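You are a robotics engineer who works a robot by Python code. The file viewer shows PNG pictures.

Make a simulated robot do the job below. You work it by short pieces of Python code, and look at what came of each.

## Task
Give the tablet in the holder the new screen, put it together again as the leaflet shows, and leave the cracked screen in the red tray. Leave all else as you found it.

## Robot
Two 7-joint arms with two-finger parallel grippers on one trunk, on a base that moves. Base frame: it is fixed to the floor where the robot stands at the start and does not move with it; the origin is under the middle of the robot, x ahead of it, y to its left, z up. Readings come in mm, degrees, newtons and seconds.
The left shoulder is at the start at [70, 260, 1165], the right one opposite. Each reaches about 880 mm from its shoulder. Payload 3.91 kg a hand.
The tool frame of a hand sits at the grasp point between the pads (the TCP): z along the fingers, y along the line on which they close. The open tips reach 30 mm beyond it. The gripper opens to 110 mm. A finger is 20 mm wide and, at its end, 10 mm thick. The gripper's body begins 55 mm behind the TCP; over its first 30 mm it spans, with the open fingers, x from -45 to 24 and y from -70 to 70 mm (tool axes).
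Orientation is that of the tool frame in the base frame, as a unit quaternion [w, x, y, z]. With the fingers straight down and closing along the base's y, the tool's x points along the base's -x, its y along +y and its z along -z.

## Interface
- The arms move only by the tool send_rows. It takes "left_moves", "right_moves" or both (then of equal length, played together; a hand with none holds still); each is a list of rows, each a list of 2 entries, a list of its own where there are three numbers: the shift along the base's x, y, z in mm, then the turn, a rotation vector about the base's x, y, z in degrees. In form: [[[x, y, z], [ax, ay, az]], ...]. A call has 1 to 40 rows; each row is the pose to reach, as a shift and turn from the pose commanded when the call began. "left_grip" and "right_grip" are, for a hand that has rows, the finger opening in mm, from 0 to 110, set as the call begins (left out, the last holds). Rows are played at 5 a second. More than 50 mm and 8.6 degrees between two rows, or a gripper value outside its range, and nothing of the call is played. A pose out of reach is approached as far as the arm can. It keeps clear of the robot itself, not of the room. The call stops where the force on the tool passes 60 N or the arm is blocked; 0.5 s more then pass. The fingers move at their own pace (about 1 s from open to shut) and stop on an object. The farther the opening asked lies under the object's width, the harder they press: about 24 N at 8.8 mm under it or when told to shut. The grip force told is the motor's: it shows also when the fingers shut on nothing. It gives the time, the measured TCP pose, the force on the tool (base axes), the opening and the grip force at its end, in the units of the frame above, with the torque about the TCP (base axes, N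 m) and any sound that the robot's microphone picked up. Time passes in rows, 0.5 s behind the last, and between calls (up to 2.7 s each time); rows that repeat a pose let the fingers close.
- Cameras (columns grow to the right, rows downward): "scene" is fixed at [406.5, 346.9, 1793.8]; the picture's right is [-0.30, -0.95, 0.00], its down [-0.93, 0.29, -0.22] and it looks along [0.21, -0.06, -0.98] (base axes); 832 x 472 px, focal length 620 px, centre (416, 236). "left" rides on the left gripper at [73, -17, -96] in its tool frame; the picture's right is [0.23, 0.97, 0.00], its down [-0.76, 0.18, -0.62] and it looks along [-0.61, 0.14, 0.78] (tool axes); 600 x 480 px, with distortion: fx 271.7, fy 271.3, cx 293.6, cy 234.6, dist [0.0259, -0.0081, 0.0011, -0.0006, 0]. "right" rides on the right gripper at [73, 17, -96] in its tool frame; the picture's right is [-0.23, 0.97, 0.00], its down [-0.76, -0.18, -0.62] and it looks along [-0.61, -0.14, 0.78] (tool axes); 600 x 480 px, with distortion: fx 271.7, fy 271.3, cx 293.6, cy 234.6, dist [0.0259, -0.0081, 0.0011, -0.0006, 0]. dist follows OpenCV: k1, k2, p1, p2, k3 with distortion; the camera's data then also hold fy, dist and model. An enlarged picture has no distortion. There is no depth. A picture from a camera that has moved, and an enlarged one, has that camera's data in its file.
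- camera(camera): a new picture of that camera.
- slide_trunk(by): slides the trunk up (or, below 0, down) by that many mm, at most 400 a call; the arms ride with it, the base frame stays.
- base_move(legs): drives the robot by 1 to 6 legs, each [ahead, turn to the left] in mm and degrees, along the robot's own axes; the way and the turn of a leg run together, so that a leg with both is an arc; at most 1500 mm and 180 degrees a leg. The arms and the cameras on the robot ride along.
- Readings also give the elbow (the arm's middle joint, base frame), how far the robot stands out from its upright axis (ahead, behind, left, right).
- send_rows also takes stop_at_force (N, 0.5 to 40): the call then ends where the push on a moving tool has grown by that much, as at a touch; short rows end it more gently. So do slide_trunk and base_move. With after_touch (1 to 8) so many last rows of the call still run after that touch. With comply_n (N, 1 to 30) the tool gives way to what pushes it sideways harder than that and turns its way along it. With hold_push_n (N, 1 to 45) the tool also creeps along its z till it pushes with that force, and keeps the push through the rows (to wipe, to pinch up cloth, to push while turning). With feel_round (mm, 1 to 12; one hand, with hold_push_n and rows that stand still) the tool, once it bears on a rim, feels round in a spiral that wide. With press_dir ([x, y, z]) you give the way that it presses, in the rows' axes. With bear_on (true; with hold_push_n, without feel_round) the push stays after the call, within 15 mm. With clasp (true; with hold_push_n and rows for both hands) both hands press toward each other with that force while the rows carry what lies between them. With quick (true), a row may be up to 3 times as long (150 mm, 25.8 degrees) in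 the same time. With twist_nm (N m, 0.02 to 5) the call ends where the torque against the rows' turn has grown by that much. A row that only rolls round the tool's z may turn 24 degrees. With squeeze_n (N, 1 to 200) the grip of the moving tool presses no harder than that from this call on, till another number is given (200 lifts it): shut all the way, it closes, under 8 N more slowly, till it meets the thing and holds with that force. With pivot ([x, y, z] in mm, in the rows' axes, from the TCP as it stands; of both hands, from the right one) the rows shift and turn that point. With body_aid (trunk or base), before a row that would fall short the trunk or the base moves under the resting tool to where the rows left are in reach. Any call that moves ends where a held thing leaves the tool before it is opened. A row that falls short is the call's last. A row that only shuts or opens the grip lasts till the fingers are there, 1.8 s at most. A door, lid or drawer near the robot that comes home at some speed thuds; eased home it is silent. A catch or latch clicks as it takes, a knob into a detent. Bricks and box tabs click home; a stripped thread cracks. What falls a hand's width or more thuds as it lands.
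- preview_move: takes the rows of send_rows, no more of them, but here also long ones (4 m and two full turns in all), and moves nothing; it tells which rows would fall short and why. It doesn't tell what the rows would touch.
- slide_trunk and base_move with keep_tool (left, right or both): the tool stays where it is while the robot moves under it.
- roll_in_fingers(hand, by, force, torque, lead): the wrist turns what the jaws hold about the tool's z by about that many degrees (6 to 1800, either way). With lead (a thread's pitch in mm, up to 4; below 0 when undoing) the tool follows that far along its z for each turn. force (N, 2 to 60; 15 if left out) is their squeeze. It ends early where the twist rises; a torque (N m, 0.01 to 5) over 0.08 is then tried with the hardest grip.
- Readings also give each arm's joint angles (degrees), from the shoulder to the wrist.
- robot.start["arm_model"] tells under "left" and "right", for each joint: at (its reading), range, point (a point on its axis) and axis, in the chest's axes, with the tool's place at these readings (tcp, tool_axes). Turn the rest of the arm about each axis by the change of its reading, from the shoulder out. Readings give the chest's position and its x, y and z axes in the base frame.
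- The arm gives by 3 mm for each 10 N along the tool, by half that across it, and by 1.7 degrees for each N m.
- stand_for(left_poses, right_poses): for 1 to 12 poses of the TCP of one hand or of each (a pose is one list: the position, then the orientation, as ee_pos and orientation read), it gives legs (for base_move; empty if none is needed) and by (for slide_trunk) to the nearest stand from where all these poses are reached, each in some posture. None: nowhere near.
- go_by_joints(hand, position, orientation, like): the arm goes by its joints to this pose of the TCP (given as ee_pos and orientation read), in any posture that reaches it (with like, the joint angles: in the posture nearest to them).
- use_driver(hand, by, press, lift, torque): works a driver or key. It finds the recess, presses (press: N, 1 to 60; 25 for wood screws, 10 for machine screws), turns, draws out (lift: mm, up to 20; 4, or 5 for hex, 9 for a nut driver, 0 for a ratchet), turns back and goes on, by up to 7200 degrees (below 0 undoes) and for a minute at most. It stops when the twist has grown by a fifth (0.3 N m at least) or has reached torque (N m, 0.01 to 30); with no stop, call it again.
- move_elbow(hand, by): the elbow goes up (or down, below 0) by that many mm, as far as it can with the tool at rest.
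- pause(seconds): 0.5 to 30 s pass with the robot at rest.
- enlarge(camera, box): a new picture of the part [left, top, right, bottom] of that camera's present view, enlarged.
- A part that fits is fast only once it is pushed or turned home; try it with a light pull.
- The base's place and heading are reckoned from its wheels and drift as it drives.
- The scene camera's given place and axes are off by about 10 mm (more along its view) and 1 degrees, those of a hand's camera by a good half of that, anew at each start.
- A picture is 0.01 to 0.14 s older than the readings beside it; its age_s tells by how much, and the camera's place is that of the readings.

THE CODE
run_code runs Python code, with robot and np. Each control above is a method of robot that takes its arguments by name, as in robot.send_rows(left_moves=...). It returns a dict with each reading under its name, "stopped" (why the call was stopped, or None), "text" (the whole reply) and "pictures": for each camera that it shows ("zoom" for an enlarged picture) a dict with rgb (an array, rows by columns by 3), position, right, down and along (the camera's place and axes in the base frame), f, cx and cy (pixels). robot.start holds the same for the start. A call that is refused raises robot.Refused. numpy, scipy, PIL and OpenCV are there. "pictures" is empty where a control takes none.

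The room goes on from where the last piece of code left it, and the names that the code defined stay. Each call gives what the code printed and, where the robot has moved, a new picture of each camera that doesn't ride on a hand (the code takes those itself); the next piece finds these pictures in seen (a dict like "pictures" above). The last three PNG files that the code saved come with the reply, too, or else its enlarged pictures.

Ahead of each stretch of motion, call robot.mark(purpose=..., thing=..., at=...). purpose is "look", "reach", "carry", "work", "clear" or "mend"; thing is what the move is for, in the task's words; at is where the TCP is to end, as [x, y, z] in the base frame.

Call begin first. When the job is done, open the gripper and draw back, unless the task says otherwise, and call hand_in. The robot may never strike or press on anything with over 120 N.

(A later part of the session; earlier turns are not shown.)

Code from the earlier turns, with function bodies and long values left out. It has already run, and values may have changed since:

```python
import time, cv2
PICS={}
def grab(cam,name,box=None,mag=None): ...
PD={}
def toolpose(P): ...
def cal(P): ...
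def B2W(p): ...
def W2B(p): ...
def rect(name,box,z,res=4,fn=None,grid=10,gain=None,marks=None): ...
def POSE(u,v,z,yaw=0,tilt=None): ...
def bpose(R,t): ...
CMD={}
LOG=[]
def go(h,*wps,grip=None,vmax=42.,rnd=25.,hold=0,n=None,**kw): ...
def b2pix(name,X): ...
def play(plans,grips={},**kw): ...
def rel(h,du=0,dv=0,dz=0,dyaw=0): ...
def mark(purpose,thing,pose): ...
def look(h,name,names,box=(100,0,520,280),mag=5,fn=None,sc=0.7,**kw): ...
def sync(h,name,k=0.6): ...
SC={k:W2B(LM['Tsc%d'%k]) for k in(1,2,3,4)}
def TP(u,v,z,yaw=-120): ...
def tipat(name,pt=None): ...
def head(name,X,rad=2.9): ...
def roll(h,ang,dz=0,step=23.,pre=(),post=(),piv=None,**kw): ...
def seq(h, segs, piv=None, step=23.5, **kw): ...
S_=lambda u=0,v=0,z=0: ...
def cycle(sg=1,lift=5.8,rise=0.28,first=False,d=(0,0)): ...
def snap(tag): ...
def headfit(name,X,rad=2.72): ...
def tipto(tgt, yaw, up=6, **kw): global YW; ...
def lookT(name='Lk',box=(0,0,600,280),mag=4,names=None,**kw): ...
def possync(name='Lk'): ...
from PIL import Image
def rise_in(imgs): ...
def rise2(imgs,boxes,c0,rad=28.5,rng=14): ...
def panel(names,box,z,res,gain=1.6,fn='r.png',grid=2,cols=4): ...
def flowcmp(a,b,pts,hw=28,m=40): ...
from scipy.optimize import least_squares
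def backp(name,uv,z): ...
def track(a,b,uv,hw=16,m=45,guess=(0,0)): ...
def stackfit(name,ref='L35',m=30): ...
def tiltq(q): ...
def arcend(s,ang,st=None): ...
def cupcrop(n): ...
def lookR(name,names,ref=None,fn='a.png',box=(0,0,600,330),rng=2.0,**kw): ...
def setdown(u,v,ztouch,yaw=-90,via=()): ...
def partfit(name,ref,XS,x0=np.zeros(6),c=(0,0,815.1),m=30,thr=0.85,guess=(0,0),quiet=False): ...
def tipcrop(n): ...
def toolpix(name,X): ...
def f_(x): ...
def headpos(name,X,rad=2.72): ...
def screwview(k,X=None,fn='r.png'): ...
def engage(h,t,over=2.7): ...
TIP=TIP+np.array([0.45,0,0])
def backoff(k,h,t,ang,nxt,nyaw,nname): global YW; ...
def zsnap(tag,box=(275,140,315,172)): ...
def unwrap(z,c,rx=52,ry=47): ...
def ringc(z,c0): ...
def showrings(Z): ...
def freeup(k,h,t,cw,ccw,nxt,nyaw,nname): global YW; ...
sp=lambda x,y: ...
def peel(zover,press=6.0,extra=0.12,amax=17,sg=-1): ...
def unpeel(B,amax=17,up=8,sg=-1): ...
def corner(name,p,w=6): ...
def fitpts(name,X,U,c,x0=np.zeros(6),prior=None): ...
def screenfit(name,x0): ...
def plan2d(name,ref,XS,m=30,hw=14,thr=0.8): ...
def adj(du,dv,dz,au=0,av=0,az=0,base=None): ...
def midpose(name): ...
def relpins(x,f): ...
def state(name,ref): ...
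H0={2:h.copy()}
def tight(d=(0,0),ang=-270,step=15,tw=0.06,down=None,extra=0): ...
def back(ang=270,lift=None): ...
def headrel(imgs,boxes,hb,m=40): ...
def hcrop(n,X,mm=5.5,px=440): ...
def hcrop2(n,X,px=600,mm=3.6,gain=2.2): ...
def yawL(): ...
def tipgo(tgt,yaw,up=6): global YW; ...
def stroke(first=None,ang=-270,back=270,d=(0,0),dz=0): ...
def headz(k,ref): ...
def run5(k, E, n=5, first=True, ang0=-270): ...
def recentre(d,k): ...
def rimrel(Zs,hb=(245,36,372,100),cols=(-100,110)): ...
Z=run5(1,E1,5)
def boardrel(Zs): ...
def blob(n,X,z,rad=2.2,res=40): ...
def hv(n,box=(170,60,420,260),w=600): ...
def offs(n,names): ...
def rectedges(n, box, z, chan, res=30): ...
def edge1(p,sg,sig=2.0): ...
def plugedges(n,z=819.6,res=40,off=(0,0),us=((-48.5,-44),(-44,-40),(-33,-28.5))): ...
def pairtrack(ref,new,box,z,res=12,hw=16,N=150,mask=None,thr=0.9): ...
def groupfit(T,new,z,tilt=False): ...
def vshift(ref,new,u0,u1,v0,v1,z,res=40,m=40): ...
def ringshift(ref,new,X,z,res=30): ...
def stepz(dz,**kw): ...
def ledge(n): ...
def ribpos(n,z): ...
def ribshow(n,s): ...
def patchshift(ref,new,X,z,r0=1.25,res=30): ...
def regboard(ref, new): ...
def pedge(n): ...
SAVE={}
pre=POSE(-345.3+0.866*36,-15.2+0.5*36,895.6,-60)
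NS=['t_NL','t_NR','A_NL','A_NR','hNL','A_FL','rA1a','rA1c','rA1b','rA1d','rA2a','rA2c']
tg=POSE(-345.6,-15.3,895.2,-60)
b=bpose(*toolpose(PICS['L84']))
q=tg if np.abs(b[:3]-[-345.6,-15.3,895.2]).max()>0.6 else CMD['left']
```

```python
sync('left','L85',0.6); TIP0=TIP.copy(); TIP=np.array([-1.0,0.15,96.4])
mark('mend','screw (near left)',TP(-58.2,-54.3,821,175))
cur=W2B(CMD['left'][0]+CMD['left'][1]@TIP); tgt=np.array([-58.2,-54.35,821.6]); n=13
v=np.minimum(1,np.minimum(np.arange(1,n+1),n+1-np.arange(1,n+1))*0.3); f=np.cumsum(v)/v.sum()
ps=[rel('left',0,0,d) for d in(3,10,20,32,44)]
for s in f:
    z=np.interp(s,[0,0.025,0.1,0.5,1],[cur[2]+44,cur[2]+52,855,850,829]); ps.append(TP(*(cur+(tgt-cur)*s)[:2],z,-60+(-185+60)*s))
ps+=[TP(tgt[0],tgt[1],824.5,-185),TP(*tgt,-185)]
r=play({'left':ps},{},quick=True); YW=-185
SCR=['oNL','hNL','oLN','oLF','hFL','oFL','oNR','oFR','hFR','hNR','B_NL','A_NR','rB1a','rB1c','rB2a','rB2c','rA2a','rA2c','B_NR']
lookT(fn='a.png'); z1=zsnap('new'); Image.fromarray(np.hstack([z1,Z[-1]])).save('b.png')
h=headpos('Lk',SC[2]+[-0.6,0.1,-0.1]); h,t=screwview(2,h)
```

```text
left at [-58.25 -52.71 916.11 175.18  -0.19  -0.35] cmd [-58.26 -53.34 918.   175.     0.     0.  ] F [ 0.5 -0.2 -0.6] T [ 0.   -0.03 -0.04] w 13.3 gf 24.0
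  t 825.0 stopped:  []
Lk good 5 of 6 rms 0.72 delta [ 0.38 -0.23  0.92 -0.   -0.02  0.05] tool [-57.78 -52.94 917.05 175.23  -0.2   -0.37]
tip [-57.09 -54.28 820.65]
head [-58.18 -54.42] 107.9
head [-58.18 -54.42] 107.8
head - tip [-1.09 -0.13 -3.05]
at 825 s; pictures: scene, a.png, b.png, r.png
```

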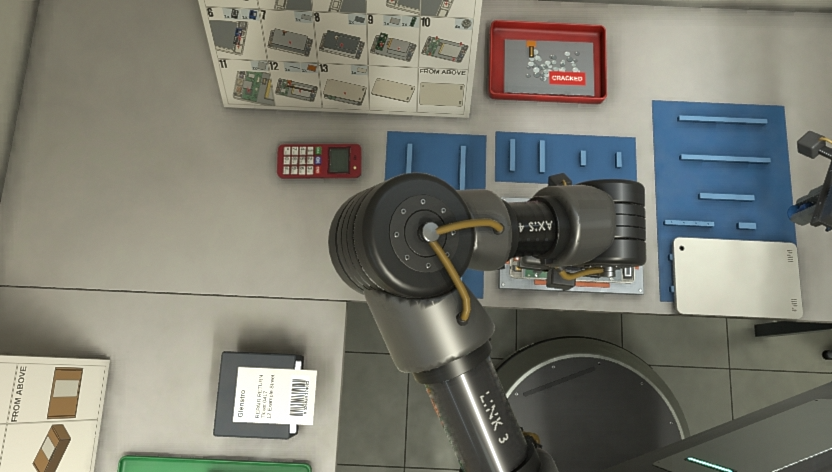

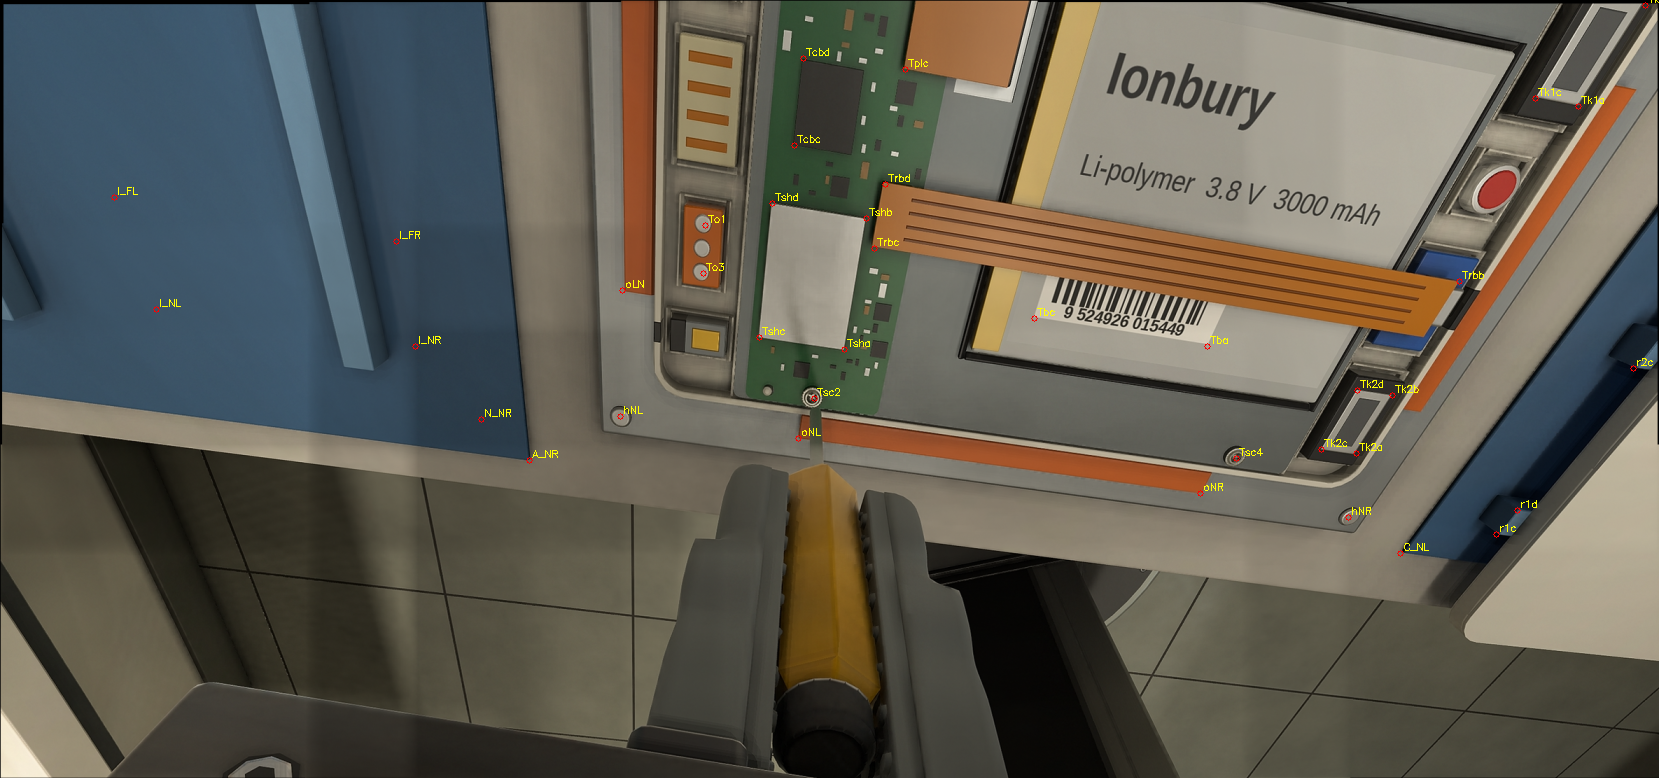

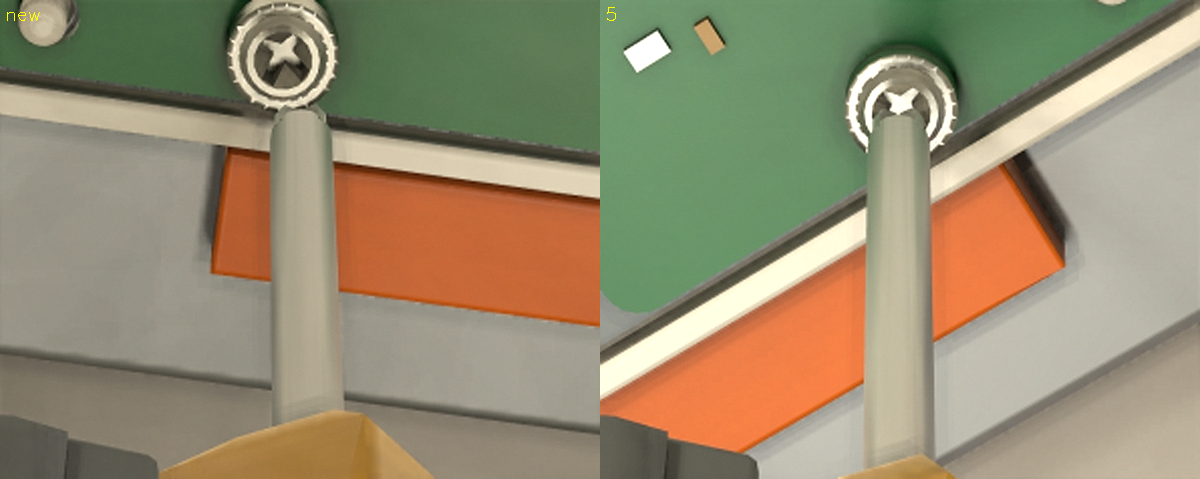

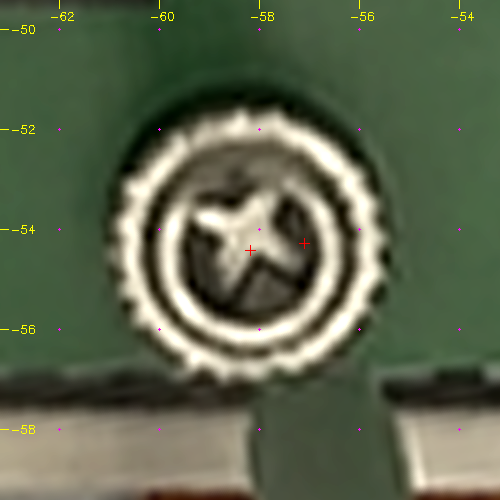

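```python
from PIL import Image
lookT()
h,t=screwview(2,np.array([-58.18,-54.42,817.6]))
z=zsnap('now'); Image.fromarray(z).save('z.png'); print(z.shape)
z2=zsnap('wide',box=(235,110,355,206)); Image.fromarray(z2).save('z2.png')
print(bpose(*toolpose(PICS['Lk'])))
print(W2B(cal(PICS['Lk'])['position']))
```

```text
Lk good 5 of 6 rms 0.76 delta [-0.42 -0.16  2.17  0.07 -0.29  0.02] tool [-58.15 -52.76 918.25 175.2   -0.12  -0.64]
tip [-57.   -53.97 821.86]
head [-58.02 -54.5 ] 107.3
head - tip [-1.01 -0.53 -4.26]
(479, 600, 3)
[-58.15 -52.76 918.25 175.2   -0.12  -0.64]
[ -69.93   21.08 1018.03]
at 825 s; pictures: r.png, z.png, z2.png
```

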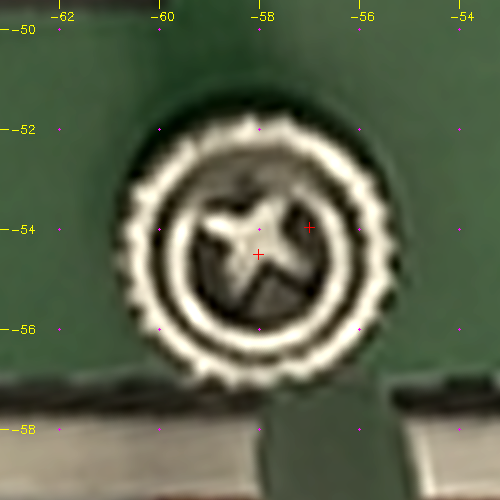

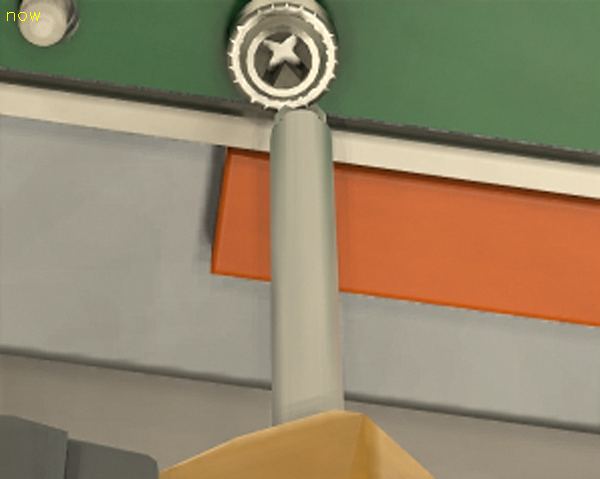

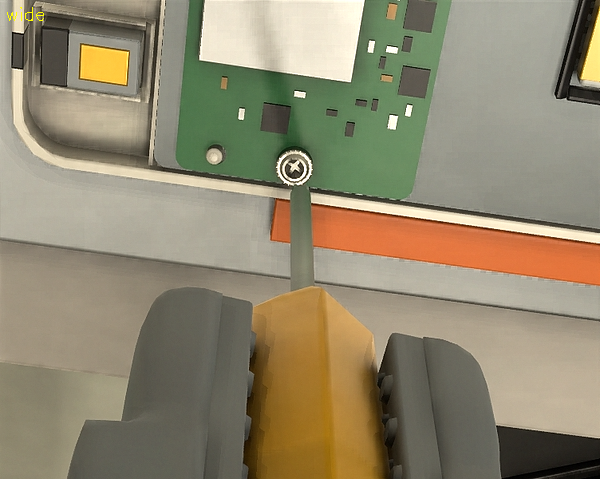

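```python
mark('reach','near-left board screw',TP(-58.1,-54.4,912,-185))
r=seq('left',[S_(-0.6,0.05,-1.2),S_(-0.35,0.05,-1.3),S_(z=-1.1),S_(z=-0.6),S_(),S_()])
print(r.get('left_mean force'))
lookT(); Image.fromarray(zsnap('1')).save('z.png')
```

```text
left at [-58.22 -52.34 912.36 175.23  -0.32  -0.26] cmd [-59.21 -53.24 913.8  175.     0.     0.  ] F [ 0.  -0.3 -0.4] T [-0.01 -0.    0.02] w 13.3 gf 24.0
  t 826.3 stopped:  []
[0.56, 0.14, -0.56]
Lk good 5 of 6 rms 0.8 delta [-0.43 -0.1   0.45  0.01 -0.04  0.04] tool [-58.53 -52.42 912.81 175.28  -0.31  -0.3 ]
tip [-57.96 -53.95 816.42]
at 826 s; pictures: scene, z.png
```

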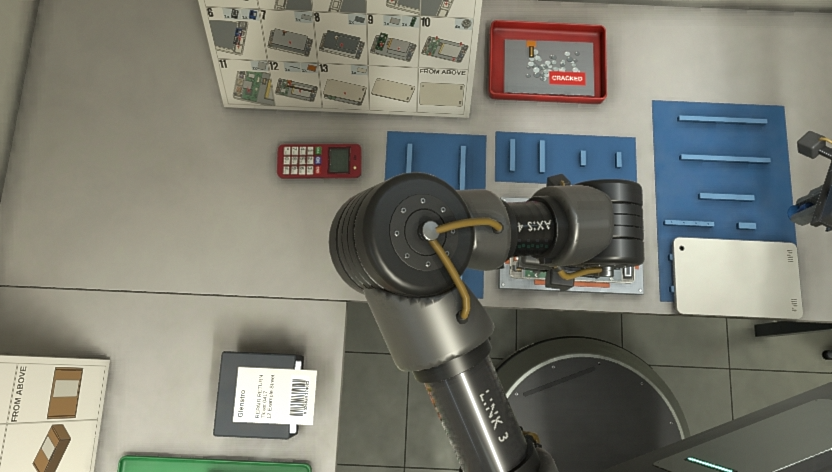

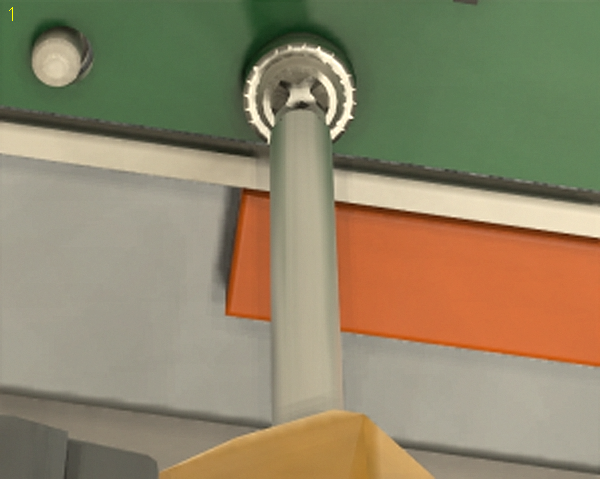

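```python
mark('work','near-left board screw',TP(-58.1,-54.4,909,-185))
r=seq('left',[S_(z=-0.9),S_(z=-1.0),S_(z=-1.0),S_(z=-0.9),S_(),S_(),S_()])
print(r.get('left_mean force'))
lookT(); Image.fromarray(zsnap('2')).save('z.png')
```

```text
left at [-59.12 -52.16 909.55 175.29   0.    -0.3 ] cmd [-59.21 -53.24 910.   175.     0.     0.  ] F [-0.7 -0.2  0.9] T [ 0.13 -0.06  0.03] w 13.3 gf 23.9
  t 827.8 stopped:  []
[1.0, -0.39, 2.15]
Lk good 5 of 6 rms 0.73 delta [ 0.32 -0.39  0.84  0.   -0.04  0.04] tool [-58.69 -52.55 910.4  175.32   0.    -0.34]
tip [-58.06 -53.55 814.  ]
at 828 s; pictures: scene, z.png
```

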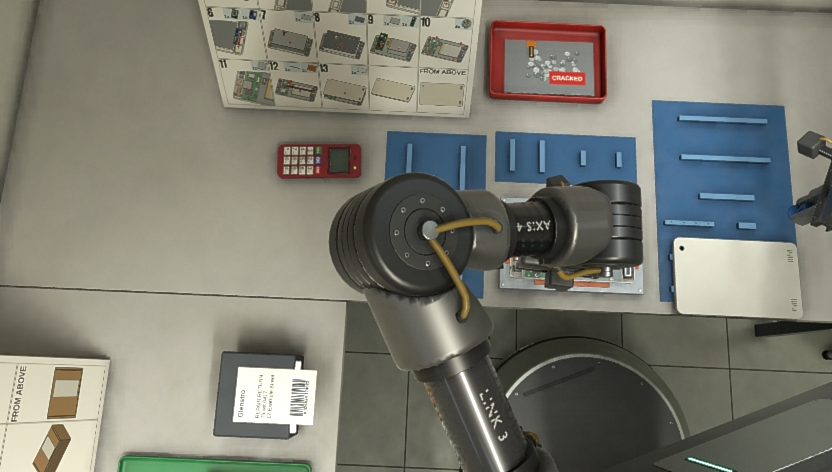

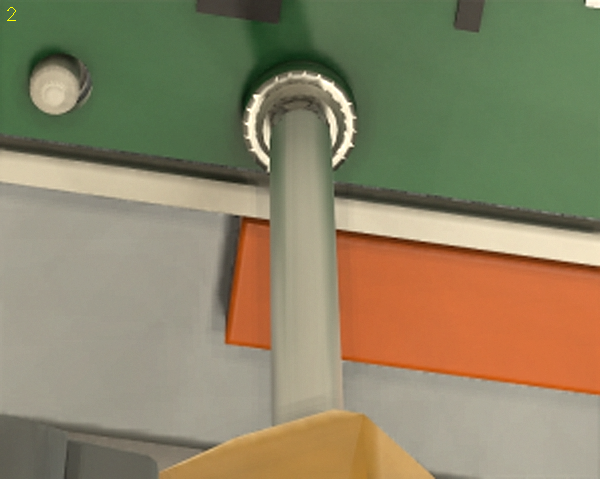

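```python
z=zsnap('2',box=(285,141,305,157)); Image.fromarray(z).save('z.png')
h2=headpos('Lk',h); print(h2, tipat('Lk',TIP0), tipat('Lk'))
for i in range(len(LOG)-40,len(LOG)):
    rr,kw,r=LOG[i]
    if isinstance(rr,list) and len(rr) and isinstance(rr[0],list):
        print(i,len(rr),rr[-1],kw,r.get('stopped'),r.get('heard'),r.get('left_ft_force'),r.get('left_ft_torque'))
```

```text
head [-58.23 -54.43] 110.9
[-58.23 -54.43 817.6 ] [-58.1  -54.05 815.03] [-58.06 -53.55 814.  ]
274 6 [[0.409, 0.863, -4.2], [0, 0, 0.0]] {} None None [-0.3, 0.1, -0.4] [0.0, 0.01, 0.02]
275 7 [[0.0, 0.0, -3.8], [0, 0, 0.0]] {} None None [0.0, 0.7, 0.9] [-0.1, -0.1, 0.03]
at 828 s; pictures: z.png
```

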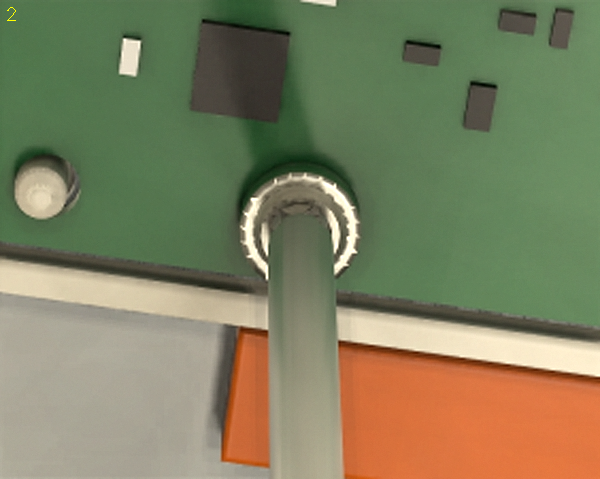

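```python
TIP=np.array([-1.3,0.15,95.4])
H0[2]=np.array([-58.2,-54.43,817.6])
mark('work','near-left board screw',TP(-58.1,-54.4,909,-80))
r=seq('left',[S_(z=-0.9),S_(z=-0.8),('r',106,0.12,20),S_(),S_(),S_()])
print(r.get('left_mean force'),r['left_ft_torque'])
YW=-79
lookT(); Image.fromarray(zsnap('3')).save('z.png'); print(headpos('Lk',H0[2]))
```

```text
left at [-59.87 -54.53 909.99 -78.96   0.12  -0.11] cmd [-60.42 -54.94 908.42 -79.     0.     0.  ] F [-1.6 -0.6  9.6] T [-0.06  0.08 -0.05] w 13.3 gf 23.8
  t 830.3 stopped:  []
[-0.22, 1.5, 9.8] [0.09, 0.03, -0.05]
Lk good 14 of 15 rms 1.02 delta [-0.2  -0.24  0.76  0.    0.02 -0.06] tool [-60.08 -54.83 910.72 -79.01   0.12  -0.08]
tip [-58.69 -54.24 815.33]
head [-57.95 -54.26] 109.0
[-57.95 -54.26 817.6 ]
at 830 s; pictures: scene, z.png
```

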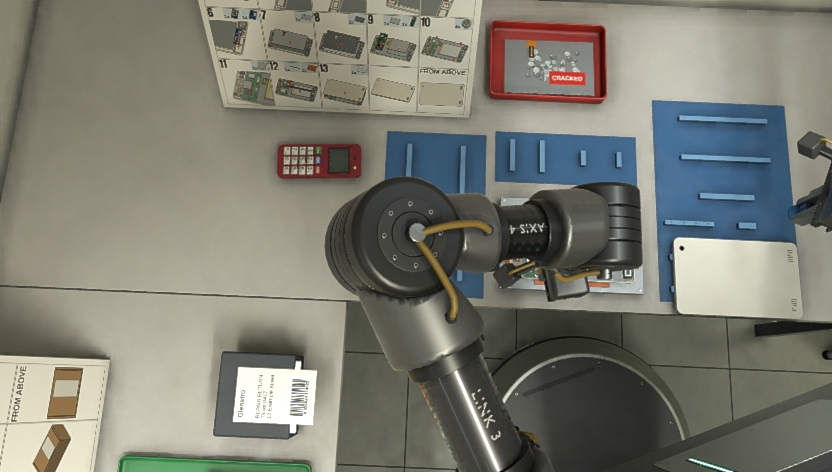

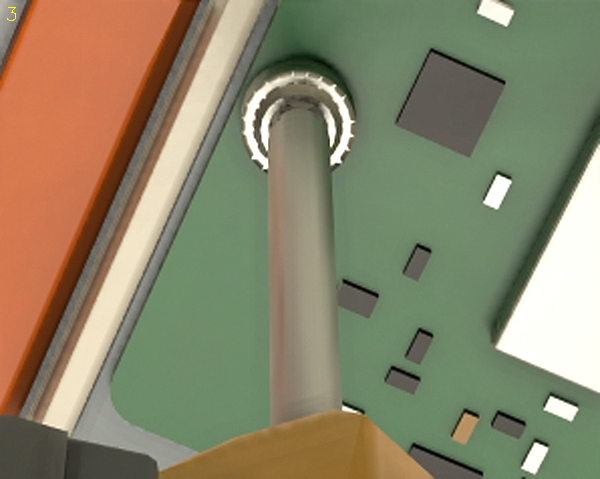

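```python
mark('clear','near-left board screw',TP(-58.1,-54.4,916,-83))
r=seq('left',[('r',-4,0.8),S_(z=1.2),S_(z=1.2),S_(z=1.2),S_(z=1.3),S_(z=1.5),S_(z=1.5)])
YW=-83
lookT(); h,t=screwview(2,H0[2]); Image.fromarray(zsnap('4')).save('z.png')
```

```text
left at [-58.53 -53.05 915.56 -82.87   0.13   0.08] cmd [-60.45 -54.86 917.12 -83.     0.     0.  ] F [-0.2 -0.3 -2.1] T [-0.03  0.04 -0.01] w 13.3 gf 23.8
  t 832.1 stopped:  []
Lk good 12 of 14 rms 0.78 delta [-0.83 -1.45  0.54  0.01 -0.05 -0.02] tool [-59.27 -54.52 916.16 -82.89   0.14   0.03]
tip [-58.05 -53.97 820.76]
head [-57.01 -53.89] 4.5
head - tip [ 1.03  0.08 -3.16]
at 832 s; pictures: scene, r.png, z.png
```

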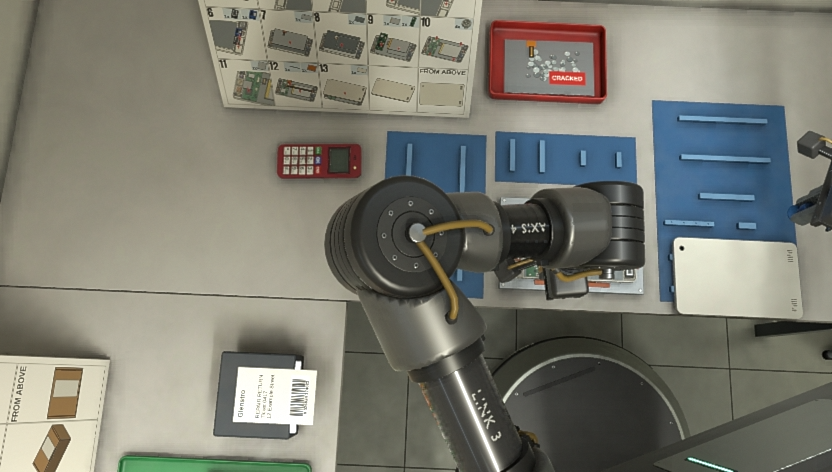

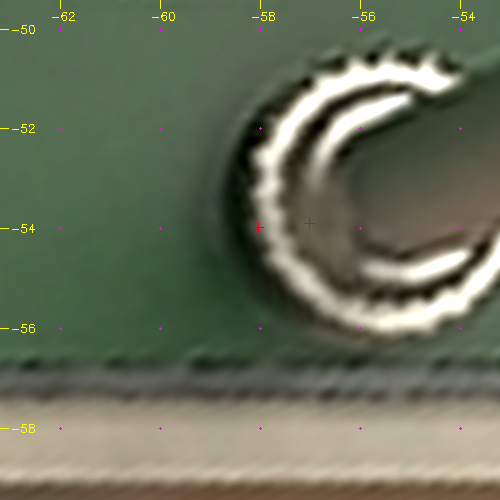

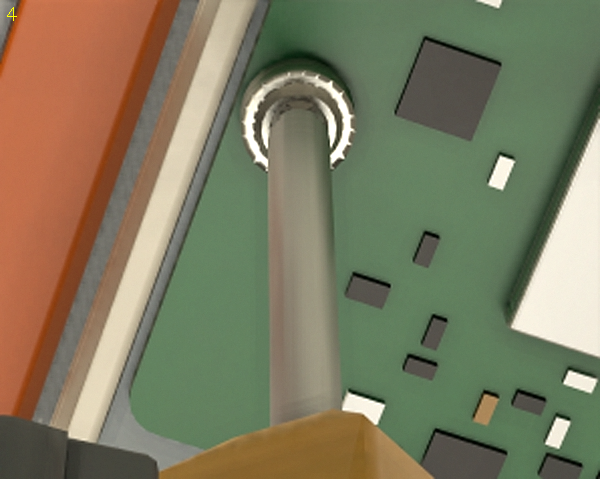

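```python
mark('mend','tablet in the holder',TP(-58.1,-54.4,910.5,-88.5))
r=seq('left',[S_(z=-1.2),S_(z=-1.5),S_(z=-1.5),S_(z=-1.3),S_(z=-0.9),S_(z=-0.6),('r',-5.5,0),S_(),S_(),S_()])
print(r.get('left_mean force'),r['left_ft_torque'])
YW=-88.5
lookT(); print(headpos('Lk',H0[2])); Image.fromarray(zsnap('5')).save('z.png')
```

```text
left at [-60.5  -54.31 910.02 -88.33   0.06   0.  ] cmd [-60.47 -54.73 910.12 -88.5    0.     0.  ] F [ 0.1 -0.2  3.4] T [-0.02  0.03  0.03] w 13.3 gf 23.8
  t 834.1 stopped:  []
[-0.08, 0.43, 3.24] [0.03, 0.01, 0.03]
Lk good 11 of 12 rms 0.83 delta [ 0.75  0.14  0.63 -0.04 -0.02 -0.03] tool [-59.7  -54.26 910.66 -88.35   0.02  -0.02]
tip [-58.37 -54.04 815.27]
head [-57.68 -54.25] 111.0
[-57.68 -54.25 817.6 ]
at 834 s; pictures: scene, z.png
```

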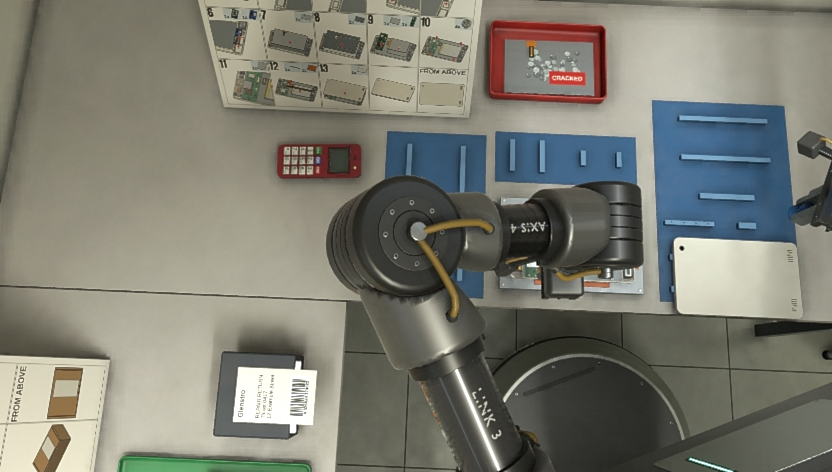

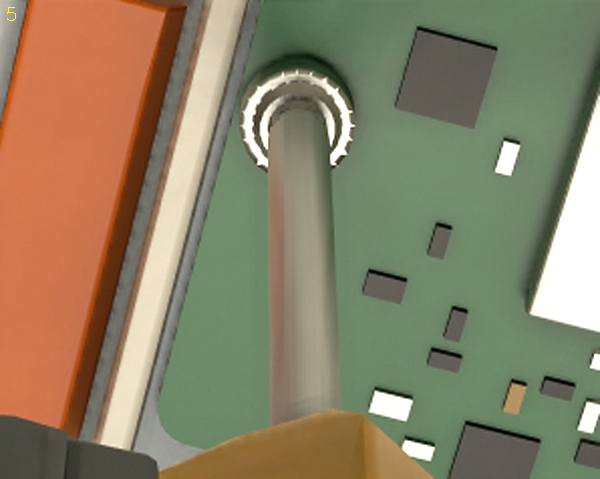

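```python
mark('clear','near-left board screw',TP(-58.1,-54.4,914,-88.5))
r=seq('left',[S_(z=0.6),S_(z=0.7),S_(z=0.7),S_(z=0.7),S_(z=0.7),S_(),S_()])
print(r.get('left_mean force'),r['left_ft_torque'])
lookT(); print(headpos('Lk',H0[2])); Image.fromarray(zsnap('6')).save('z.png')
```

```text
left at [-59.53 -54.02 912.62 -88.21   0.06   0.  ] cmd [-60.47 -54.73 913.52 -88.5    0.     0.  ] F [-0.2 -0.1  0.1] T [-0.    0.01  0.03] w 13.3 gf 23.7
  t 835.8 stopped:  []
[-0.15, 0.1, -0.42] [0.01, 0.0, 0.03]
Lk good 12 of 13 rms 1.05 delta [ 0.04  0.47  0.09 -0.01 -0.01 -0.12] tool [-59.43 -53.71 912.71 -88.33   0.06  -0.01]
tip [-58.12 -53.43 817.31]
head [-57.7  -54.15] 115.4
[-57.7  -54.15 817.6 ]
at 836 s; pictures: scene, z.png
```

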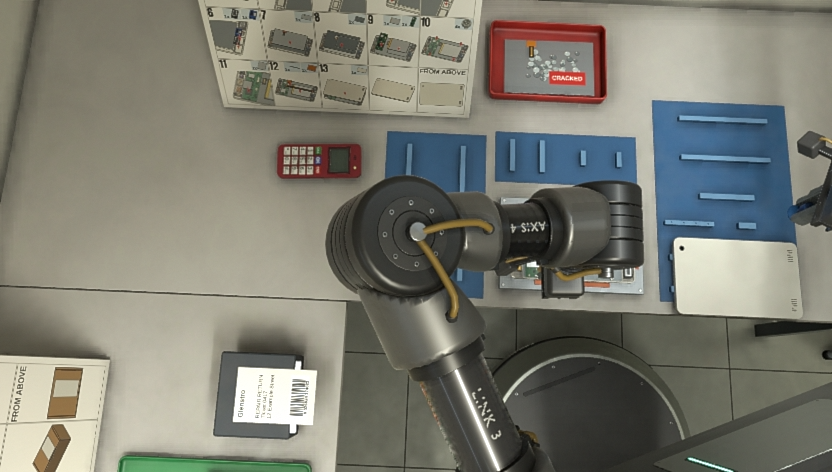

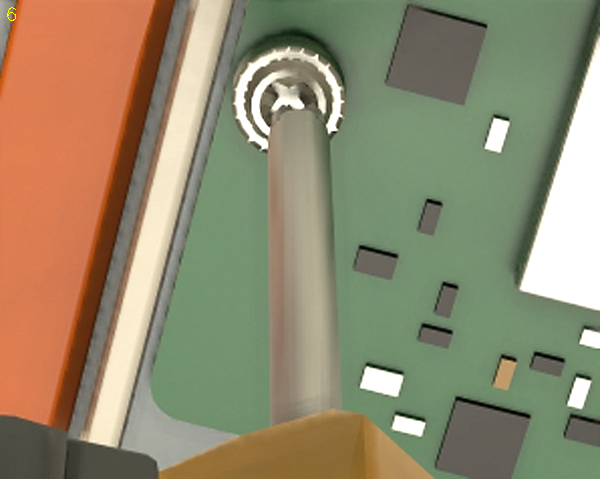

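```python
h,t=screwview(2,np.array([-57.7,-54.15,817.6]))
print(r['left_joint angles'],r.get("left joints allow a turn about the tool's z of"))
```

```text
head [-57.7  -54.15] 115.4
head - tip [ 0.42 -0.72  0.29]
[106.4, 11.8, -110.3, 124.6, -67.1, 3.9, 90.4] [260.0, -80.0]
at 836 s; pictures: r.png
```

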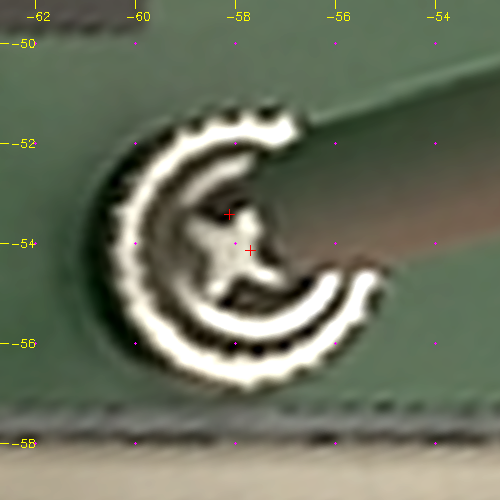

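```python
possync()
mark('reach','far-left board screw',TP(-57.6,55.1,820,-150))
r=tipgo((-57.6,55.1,820.0),-150,up=7)
lookT(); h,t=screwview(1,np.array([-57.6,55.1,817.6])); Image.fromarray(zsnap('7')).save('z.png')
```

```text
left at [ -58.24   55.55  915.51 -149.74    0.05   -0.4 ] cmd [ -58.38   56.15  915.4  -150.      0.      0.  ] F [-0.1  0.4 -0.4] T [ 0.02 -0.03 -0.02] w 13.3 gf 24.3
  t 838.0 stopped:  []
[108.6, 4.5, -117.3, 98.6, -61.5, 14.7, 11.6] [190.0, -160.0]
Lk good 13 of 14 rms 1.26 delta [-0.6   0.11 -0.24 -0.   -0.01 -0.01] tool [ -58.83   55.64  915.29 -149.76    0.05   -0.41]
tip [-57.37  54.68 819.89]
head [-57.6   54.89] 118.5
head - tip [-0.24  0.21 -2.29]
at 838 s; pictures: scene, r.png, z.png
```

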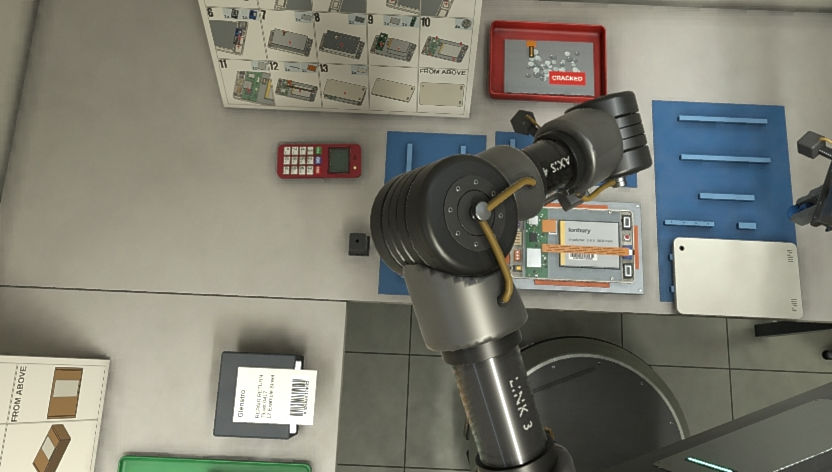

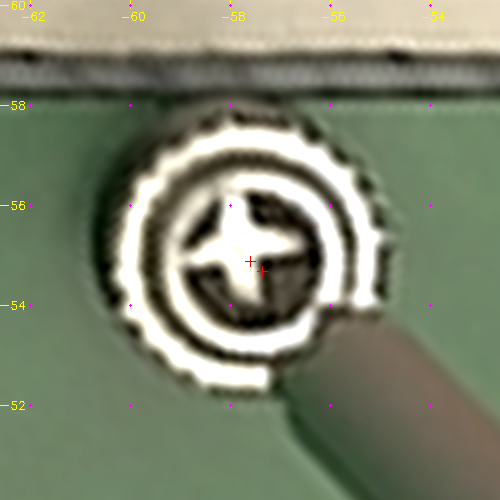

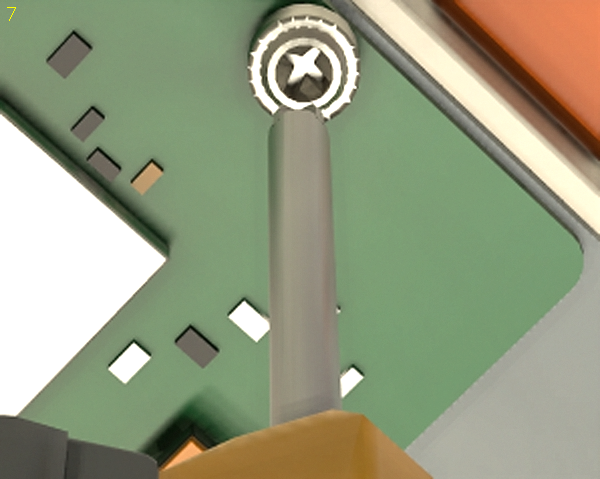

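```python
def crossang(name,X):
    im=rect(name,(X[0]-2,X[1]-2,X[0]+2,X[1]+2),X[2],50).astype(np.float32).mean(2)
    yy,xx=np.mgrid[:im.shape[0],:im.shape[1]]; u=xx/50-2; v=2-yy/50
    m=(u**2+v**2<1.35**2); b=(im>(np.percentile(im[m],15)+np.percentile(im[m],92))/2)&m
    cu,cv_=u[b].mean(),v[b].mean(); zz=(u-cu)+1j*(v-cv_); w=b&(abs(zz)>0.45)&(abs(zz)<1.15)
    a=np.degrees(np.angle(((zz[w]/abs(zz[w]))**4).sum()))/4%90; print('cross',round(a,1),round(cu,2),round(cv_,2)); return a
crossang('Lk',h)
TIP=np.array([-2.0,0.15,95.4]); t=tipat('Lk'); print(h-t)
```

```text
cross 8.9 -0.2 0.28
[-0.59  0.82 -2.29]
at 838 s; pictures: none, as the robot has not moved
```

```python
H0[1]=h.copy()
r=seq('left',[S_(-0.3,0.4,-0.6),('r',7,-0.8),S_(-0.25,0.35,-1.0),S_(),S_()]); YW=-143
lookT(); h,t=screwview(1,H0[1]); Image.fromarray(zsnap('8')).save('z.png')
```

```text
left at [ -60.8    57.31  912.69 -142.89    0.17   -0.33] cmd [ -59.12   56.75  913.   -143.      0.      0.  ] F [ 0.1  0.4 -0.3] T [0.02 0.02 0.04] w 13.3 gf 24.0
  t 839.0 stopped:  []
Lk good 13 of 14 rms 1.31 delta [ 1.16 -1.02  0.19 -0.05 -0.03 -0.11] tool [ -59.69   56.1   912.94 -143.      0.12   -0.36]
tip [-57.77  54.8  817.55]
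head [-57.56  54.86] 115.3
head - tip [0.21 0.06 0.05]
at 839 s; pictures: scene, r.png, z.png
```

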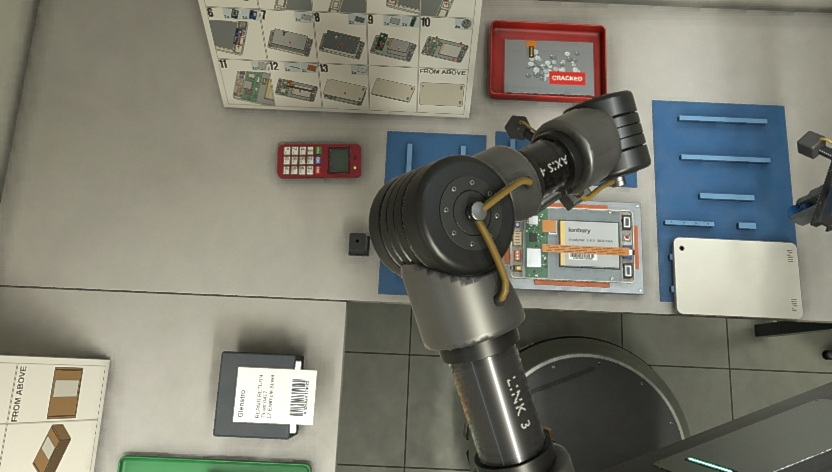

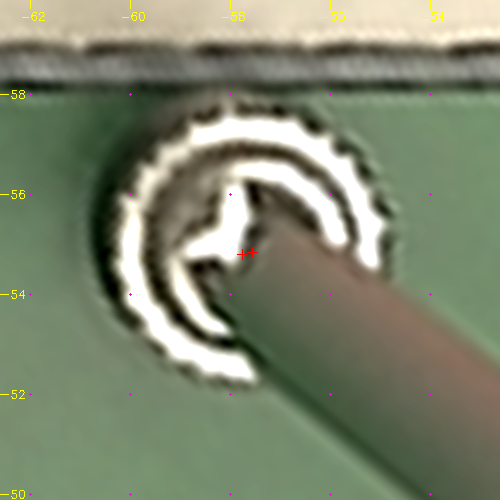

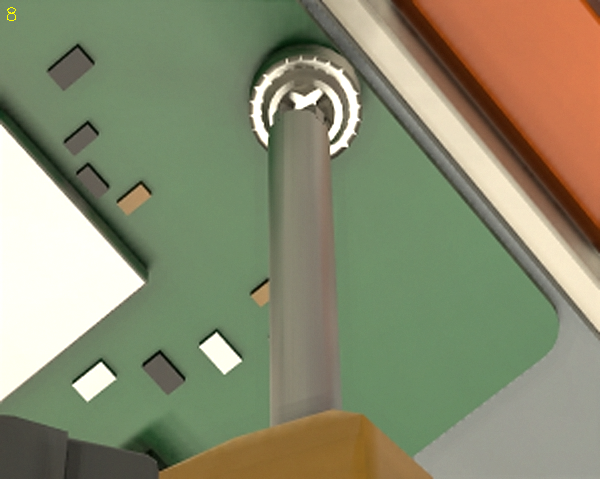

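```python
mark('work','far-left board screw',TP(-57.6,54.9,815.2,-143))
r=seq('left',[S_(0.2,0.15,-0.9),S_(z=-1.1),S_(z=-1.1),S_(z=-1.0),S_(z=-0.7),S_(),S_()])
print(r.get('left_mean force'),r['left_ft_torque'])
lookT(); print(headpos('Lk',H0[1])); Image.fromarray(zsnap('9')).save('z.png')
```

```text
left at [ -59.81   56.12  909.57 -143.      0.28   -0.4 ] cmd [ -58.92   56.9   908.2  -143.      0.      0.  ] F [-0.1  0.6  3.3] T [0.09 0.05 0.01] w 13.3 gf 24.1
  t 840.5 stopped:  []
[1.35, 0.02, 4.11] [0.02, -0.1, 0.01]
Lk good 13 of 14 rms 1.29 delta [ 0.48  0.05  0.73 -0.03  0.02 -0.03] tool [ -59.38   56.08  910.3  -143.03    0.24   -0.38]
tip [-57.42  54.98 814.91]
head [-57.57  54.93] 109.9
[-57.57  54.93 817.6 ]
at 841 s; pictures: scene, z.png
```

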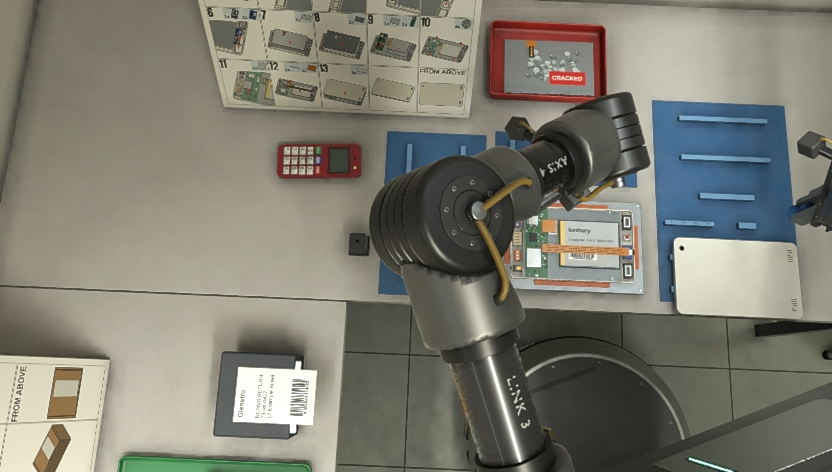

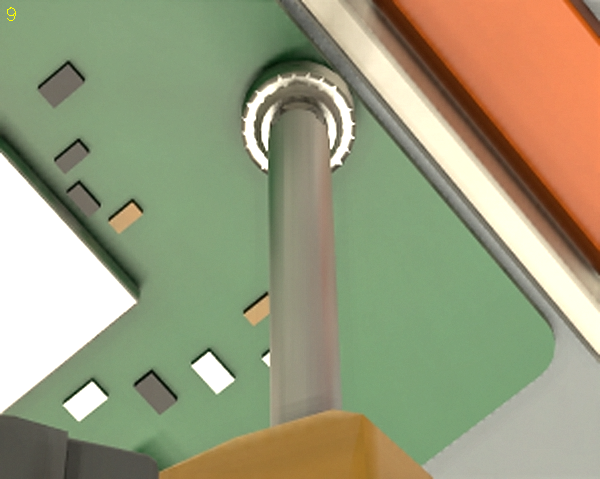

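```python
mark('work','far-left board screw',TP(-57.6,54.9,815.2,-74.5))
r=seq('left',[S_(z=-0.7),('r',78,0.1,20),S_(),('r',-9.5,1.2),S_(),S_()]); YW=-74.5
print(r.get('left_mean force'),r['left_ft_torque'])
lookT(); print(headpos('Lk',H0[1])); Image.fromarray(zsnap('10')).save('z.png')
```

```text
left at [-59.47  53.57 909.99 -74.06   0.12  -0.19] cmd [-59.49  54.71 908.8  -74.5    0.     0.  ] F [-0.8 -0.1  5.2] T [-0.06  0.06 -0.03] w 13.3 gf 24.4
  t 842.6 stopped:  []
[-0.66, 0.52, 3.66] [0.08, 0.04, -0.03]
Lk good 10 of 12 rms 1.01 delta [-0.08  0.62  0.63  0.04  0.05  0.  ] tool [-59.64  54.26 910.58 -74.06   0.16  -0.13]
tip [-57.54  55.22 815.19]
head [-57.5  55. ] 116.5
[-57.5  55.  817.6]
at 843 s; pictures: scene, z.png
```

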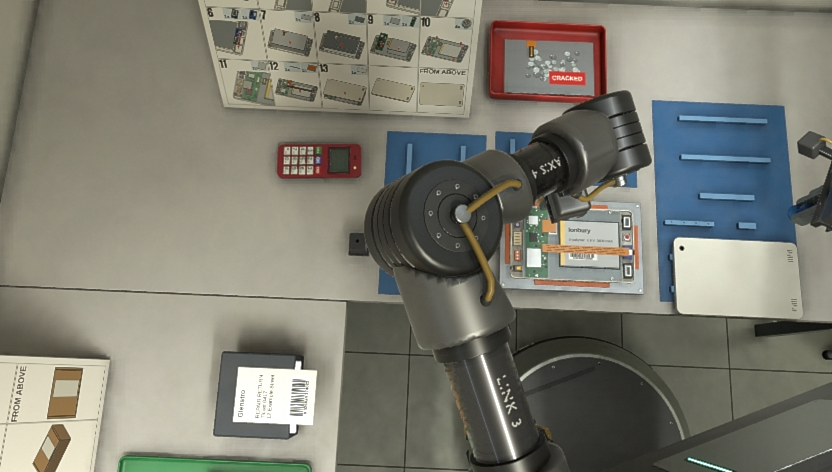

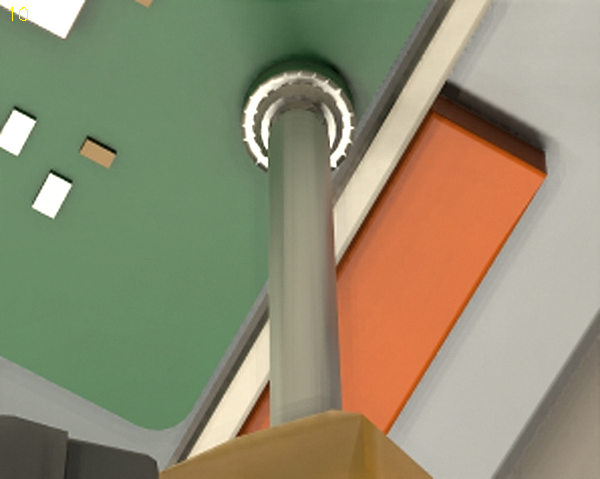

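```python
q=robot.camera(camera='left'); print([k for k in q.keys()])
ts=[]
for i in range(4):
    q=robot.pause(seconds=0.5); ts.append(q['left_ft_torque'])
print(ts, q.get('left_mean force'))
```

```text
['stopped', 'text', 'taken', 'pictures']
[[-0.01, 0.04, 0.0], [0.03, 0.03, 0.04], [0.05, 0.02, 0.04], [0.05, -0.01, 0.02]] [-0.19, 0.02, 4.15]
at 845 s; pictures: scene
```

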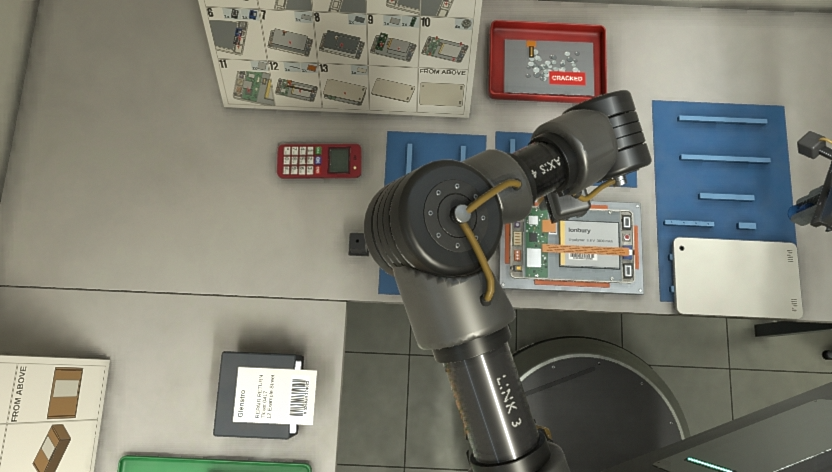

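```python
mark('clear','far-left board screw',TP(-57.6,54.9,818,-74.5))
r=seq('left',[S_(z=0.7),S_(z=0.8),S_(z=0.8),S_(z=0.8),S_(z=0.8),S_(),S_()])
print(r.get('left_mean force'),r['left_ft_torque'])
lookT(); h,t=screwview(1,H0[1]); crossang('Lk',h); Image.fromarray(zsnap('11')).save('z.png')
```

```text
left at [-60.08  54.28 912.6  -74.12   0.25  -0.3 ] cmd [-59.49  54.71 912.7  -74.5    0.     0.  ] F [ 0.8  0.3 -0.3] T [0.   0.   0.01] w 13.3 gf 23.9
  t 846.1 stopped:  []
[0.26, 0.13, -0.22] [0.0, 0.0, 0.01]
Lk good 10 of 12 rms 0.96 delta [ 0.04 -0.58  0.49 -0.01  0.08 -0.05] tool [-60.14  53.63 912.99 -74.16   0.24  -0.22]
tip [-57.89  54.72 817.6 ]
head [-57.72  55.  ] 113.1
head - tip [ 0.17  0.28 -0.  ]
cross 26.6 -0.64 -0.36
at 846 s; pictures: scene, r.png, z.png
```

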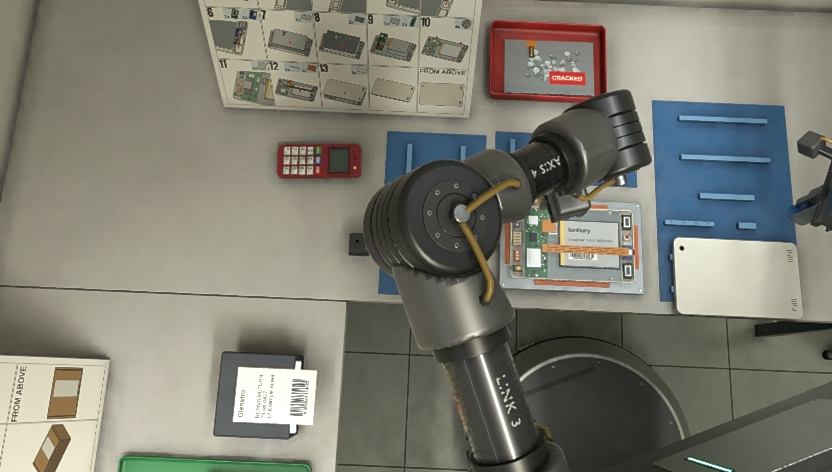

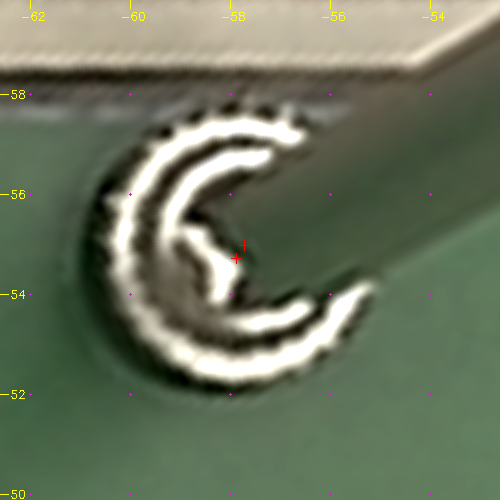

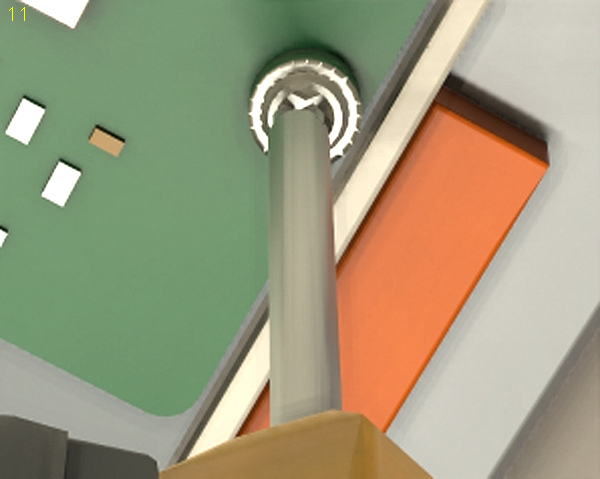

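```python
possync()
mark('carry','screwdriver',TP(-345.3,-15.2,846,-60))
r=go('left',TP(-58,54.7,845,-74.5),TP(-200,20,865,-67),TP(-345.3,-15.2,862,-60),TP(-345.3,-15.2,846,-60),rnd=18); YW=-60
lookT(names=NS,box=(0,0,600,480),mag=2)
t=tipat('Lk'); rect('Lk',(-365,-35,-325,5),839,12,'r.png',grid=5,marks=[[-345.3,-15.2,839],[t[0],t[1],839]],gain=2.0); Image.fromarray(zsnap('12',box=(255,110,335,174))).save('z.png')
```

```text
left at [-346.15  -16.28  939.47  -60.04    0.08   -0.21] cmd [-346.96  -16.33  941.4   -60.      0.      0.  ] F [-0.1  0.1 -0.4] T [0.   0.05 0.  ] w 13.3 gf 24.2
  t 848.7 stopped:  []
Lk good 5 of 7 rms 0.27 delta [-1.15 -0.88  1.08 -0.    0.01 -0.05] tool [-347.26  -17.21  940.55  -60.1     0.08   -0.2 ]
tip [-345.26  -15.95  845.16]
at 849 s; pictures: scene, r.png, z.png
```

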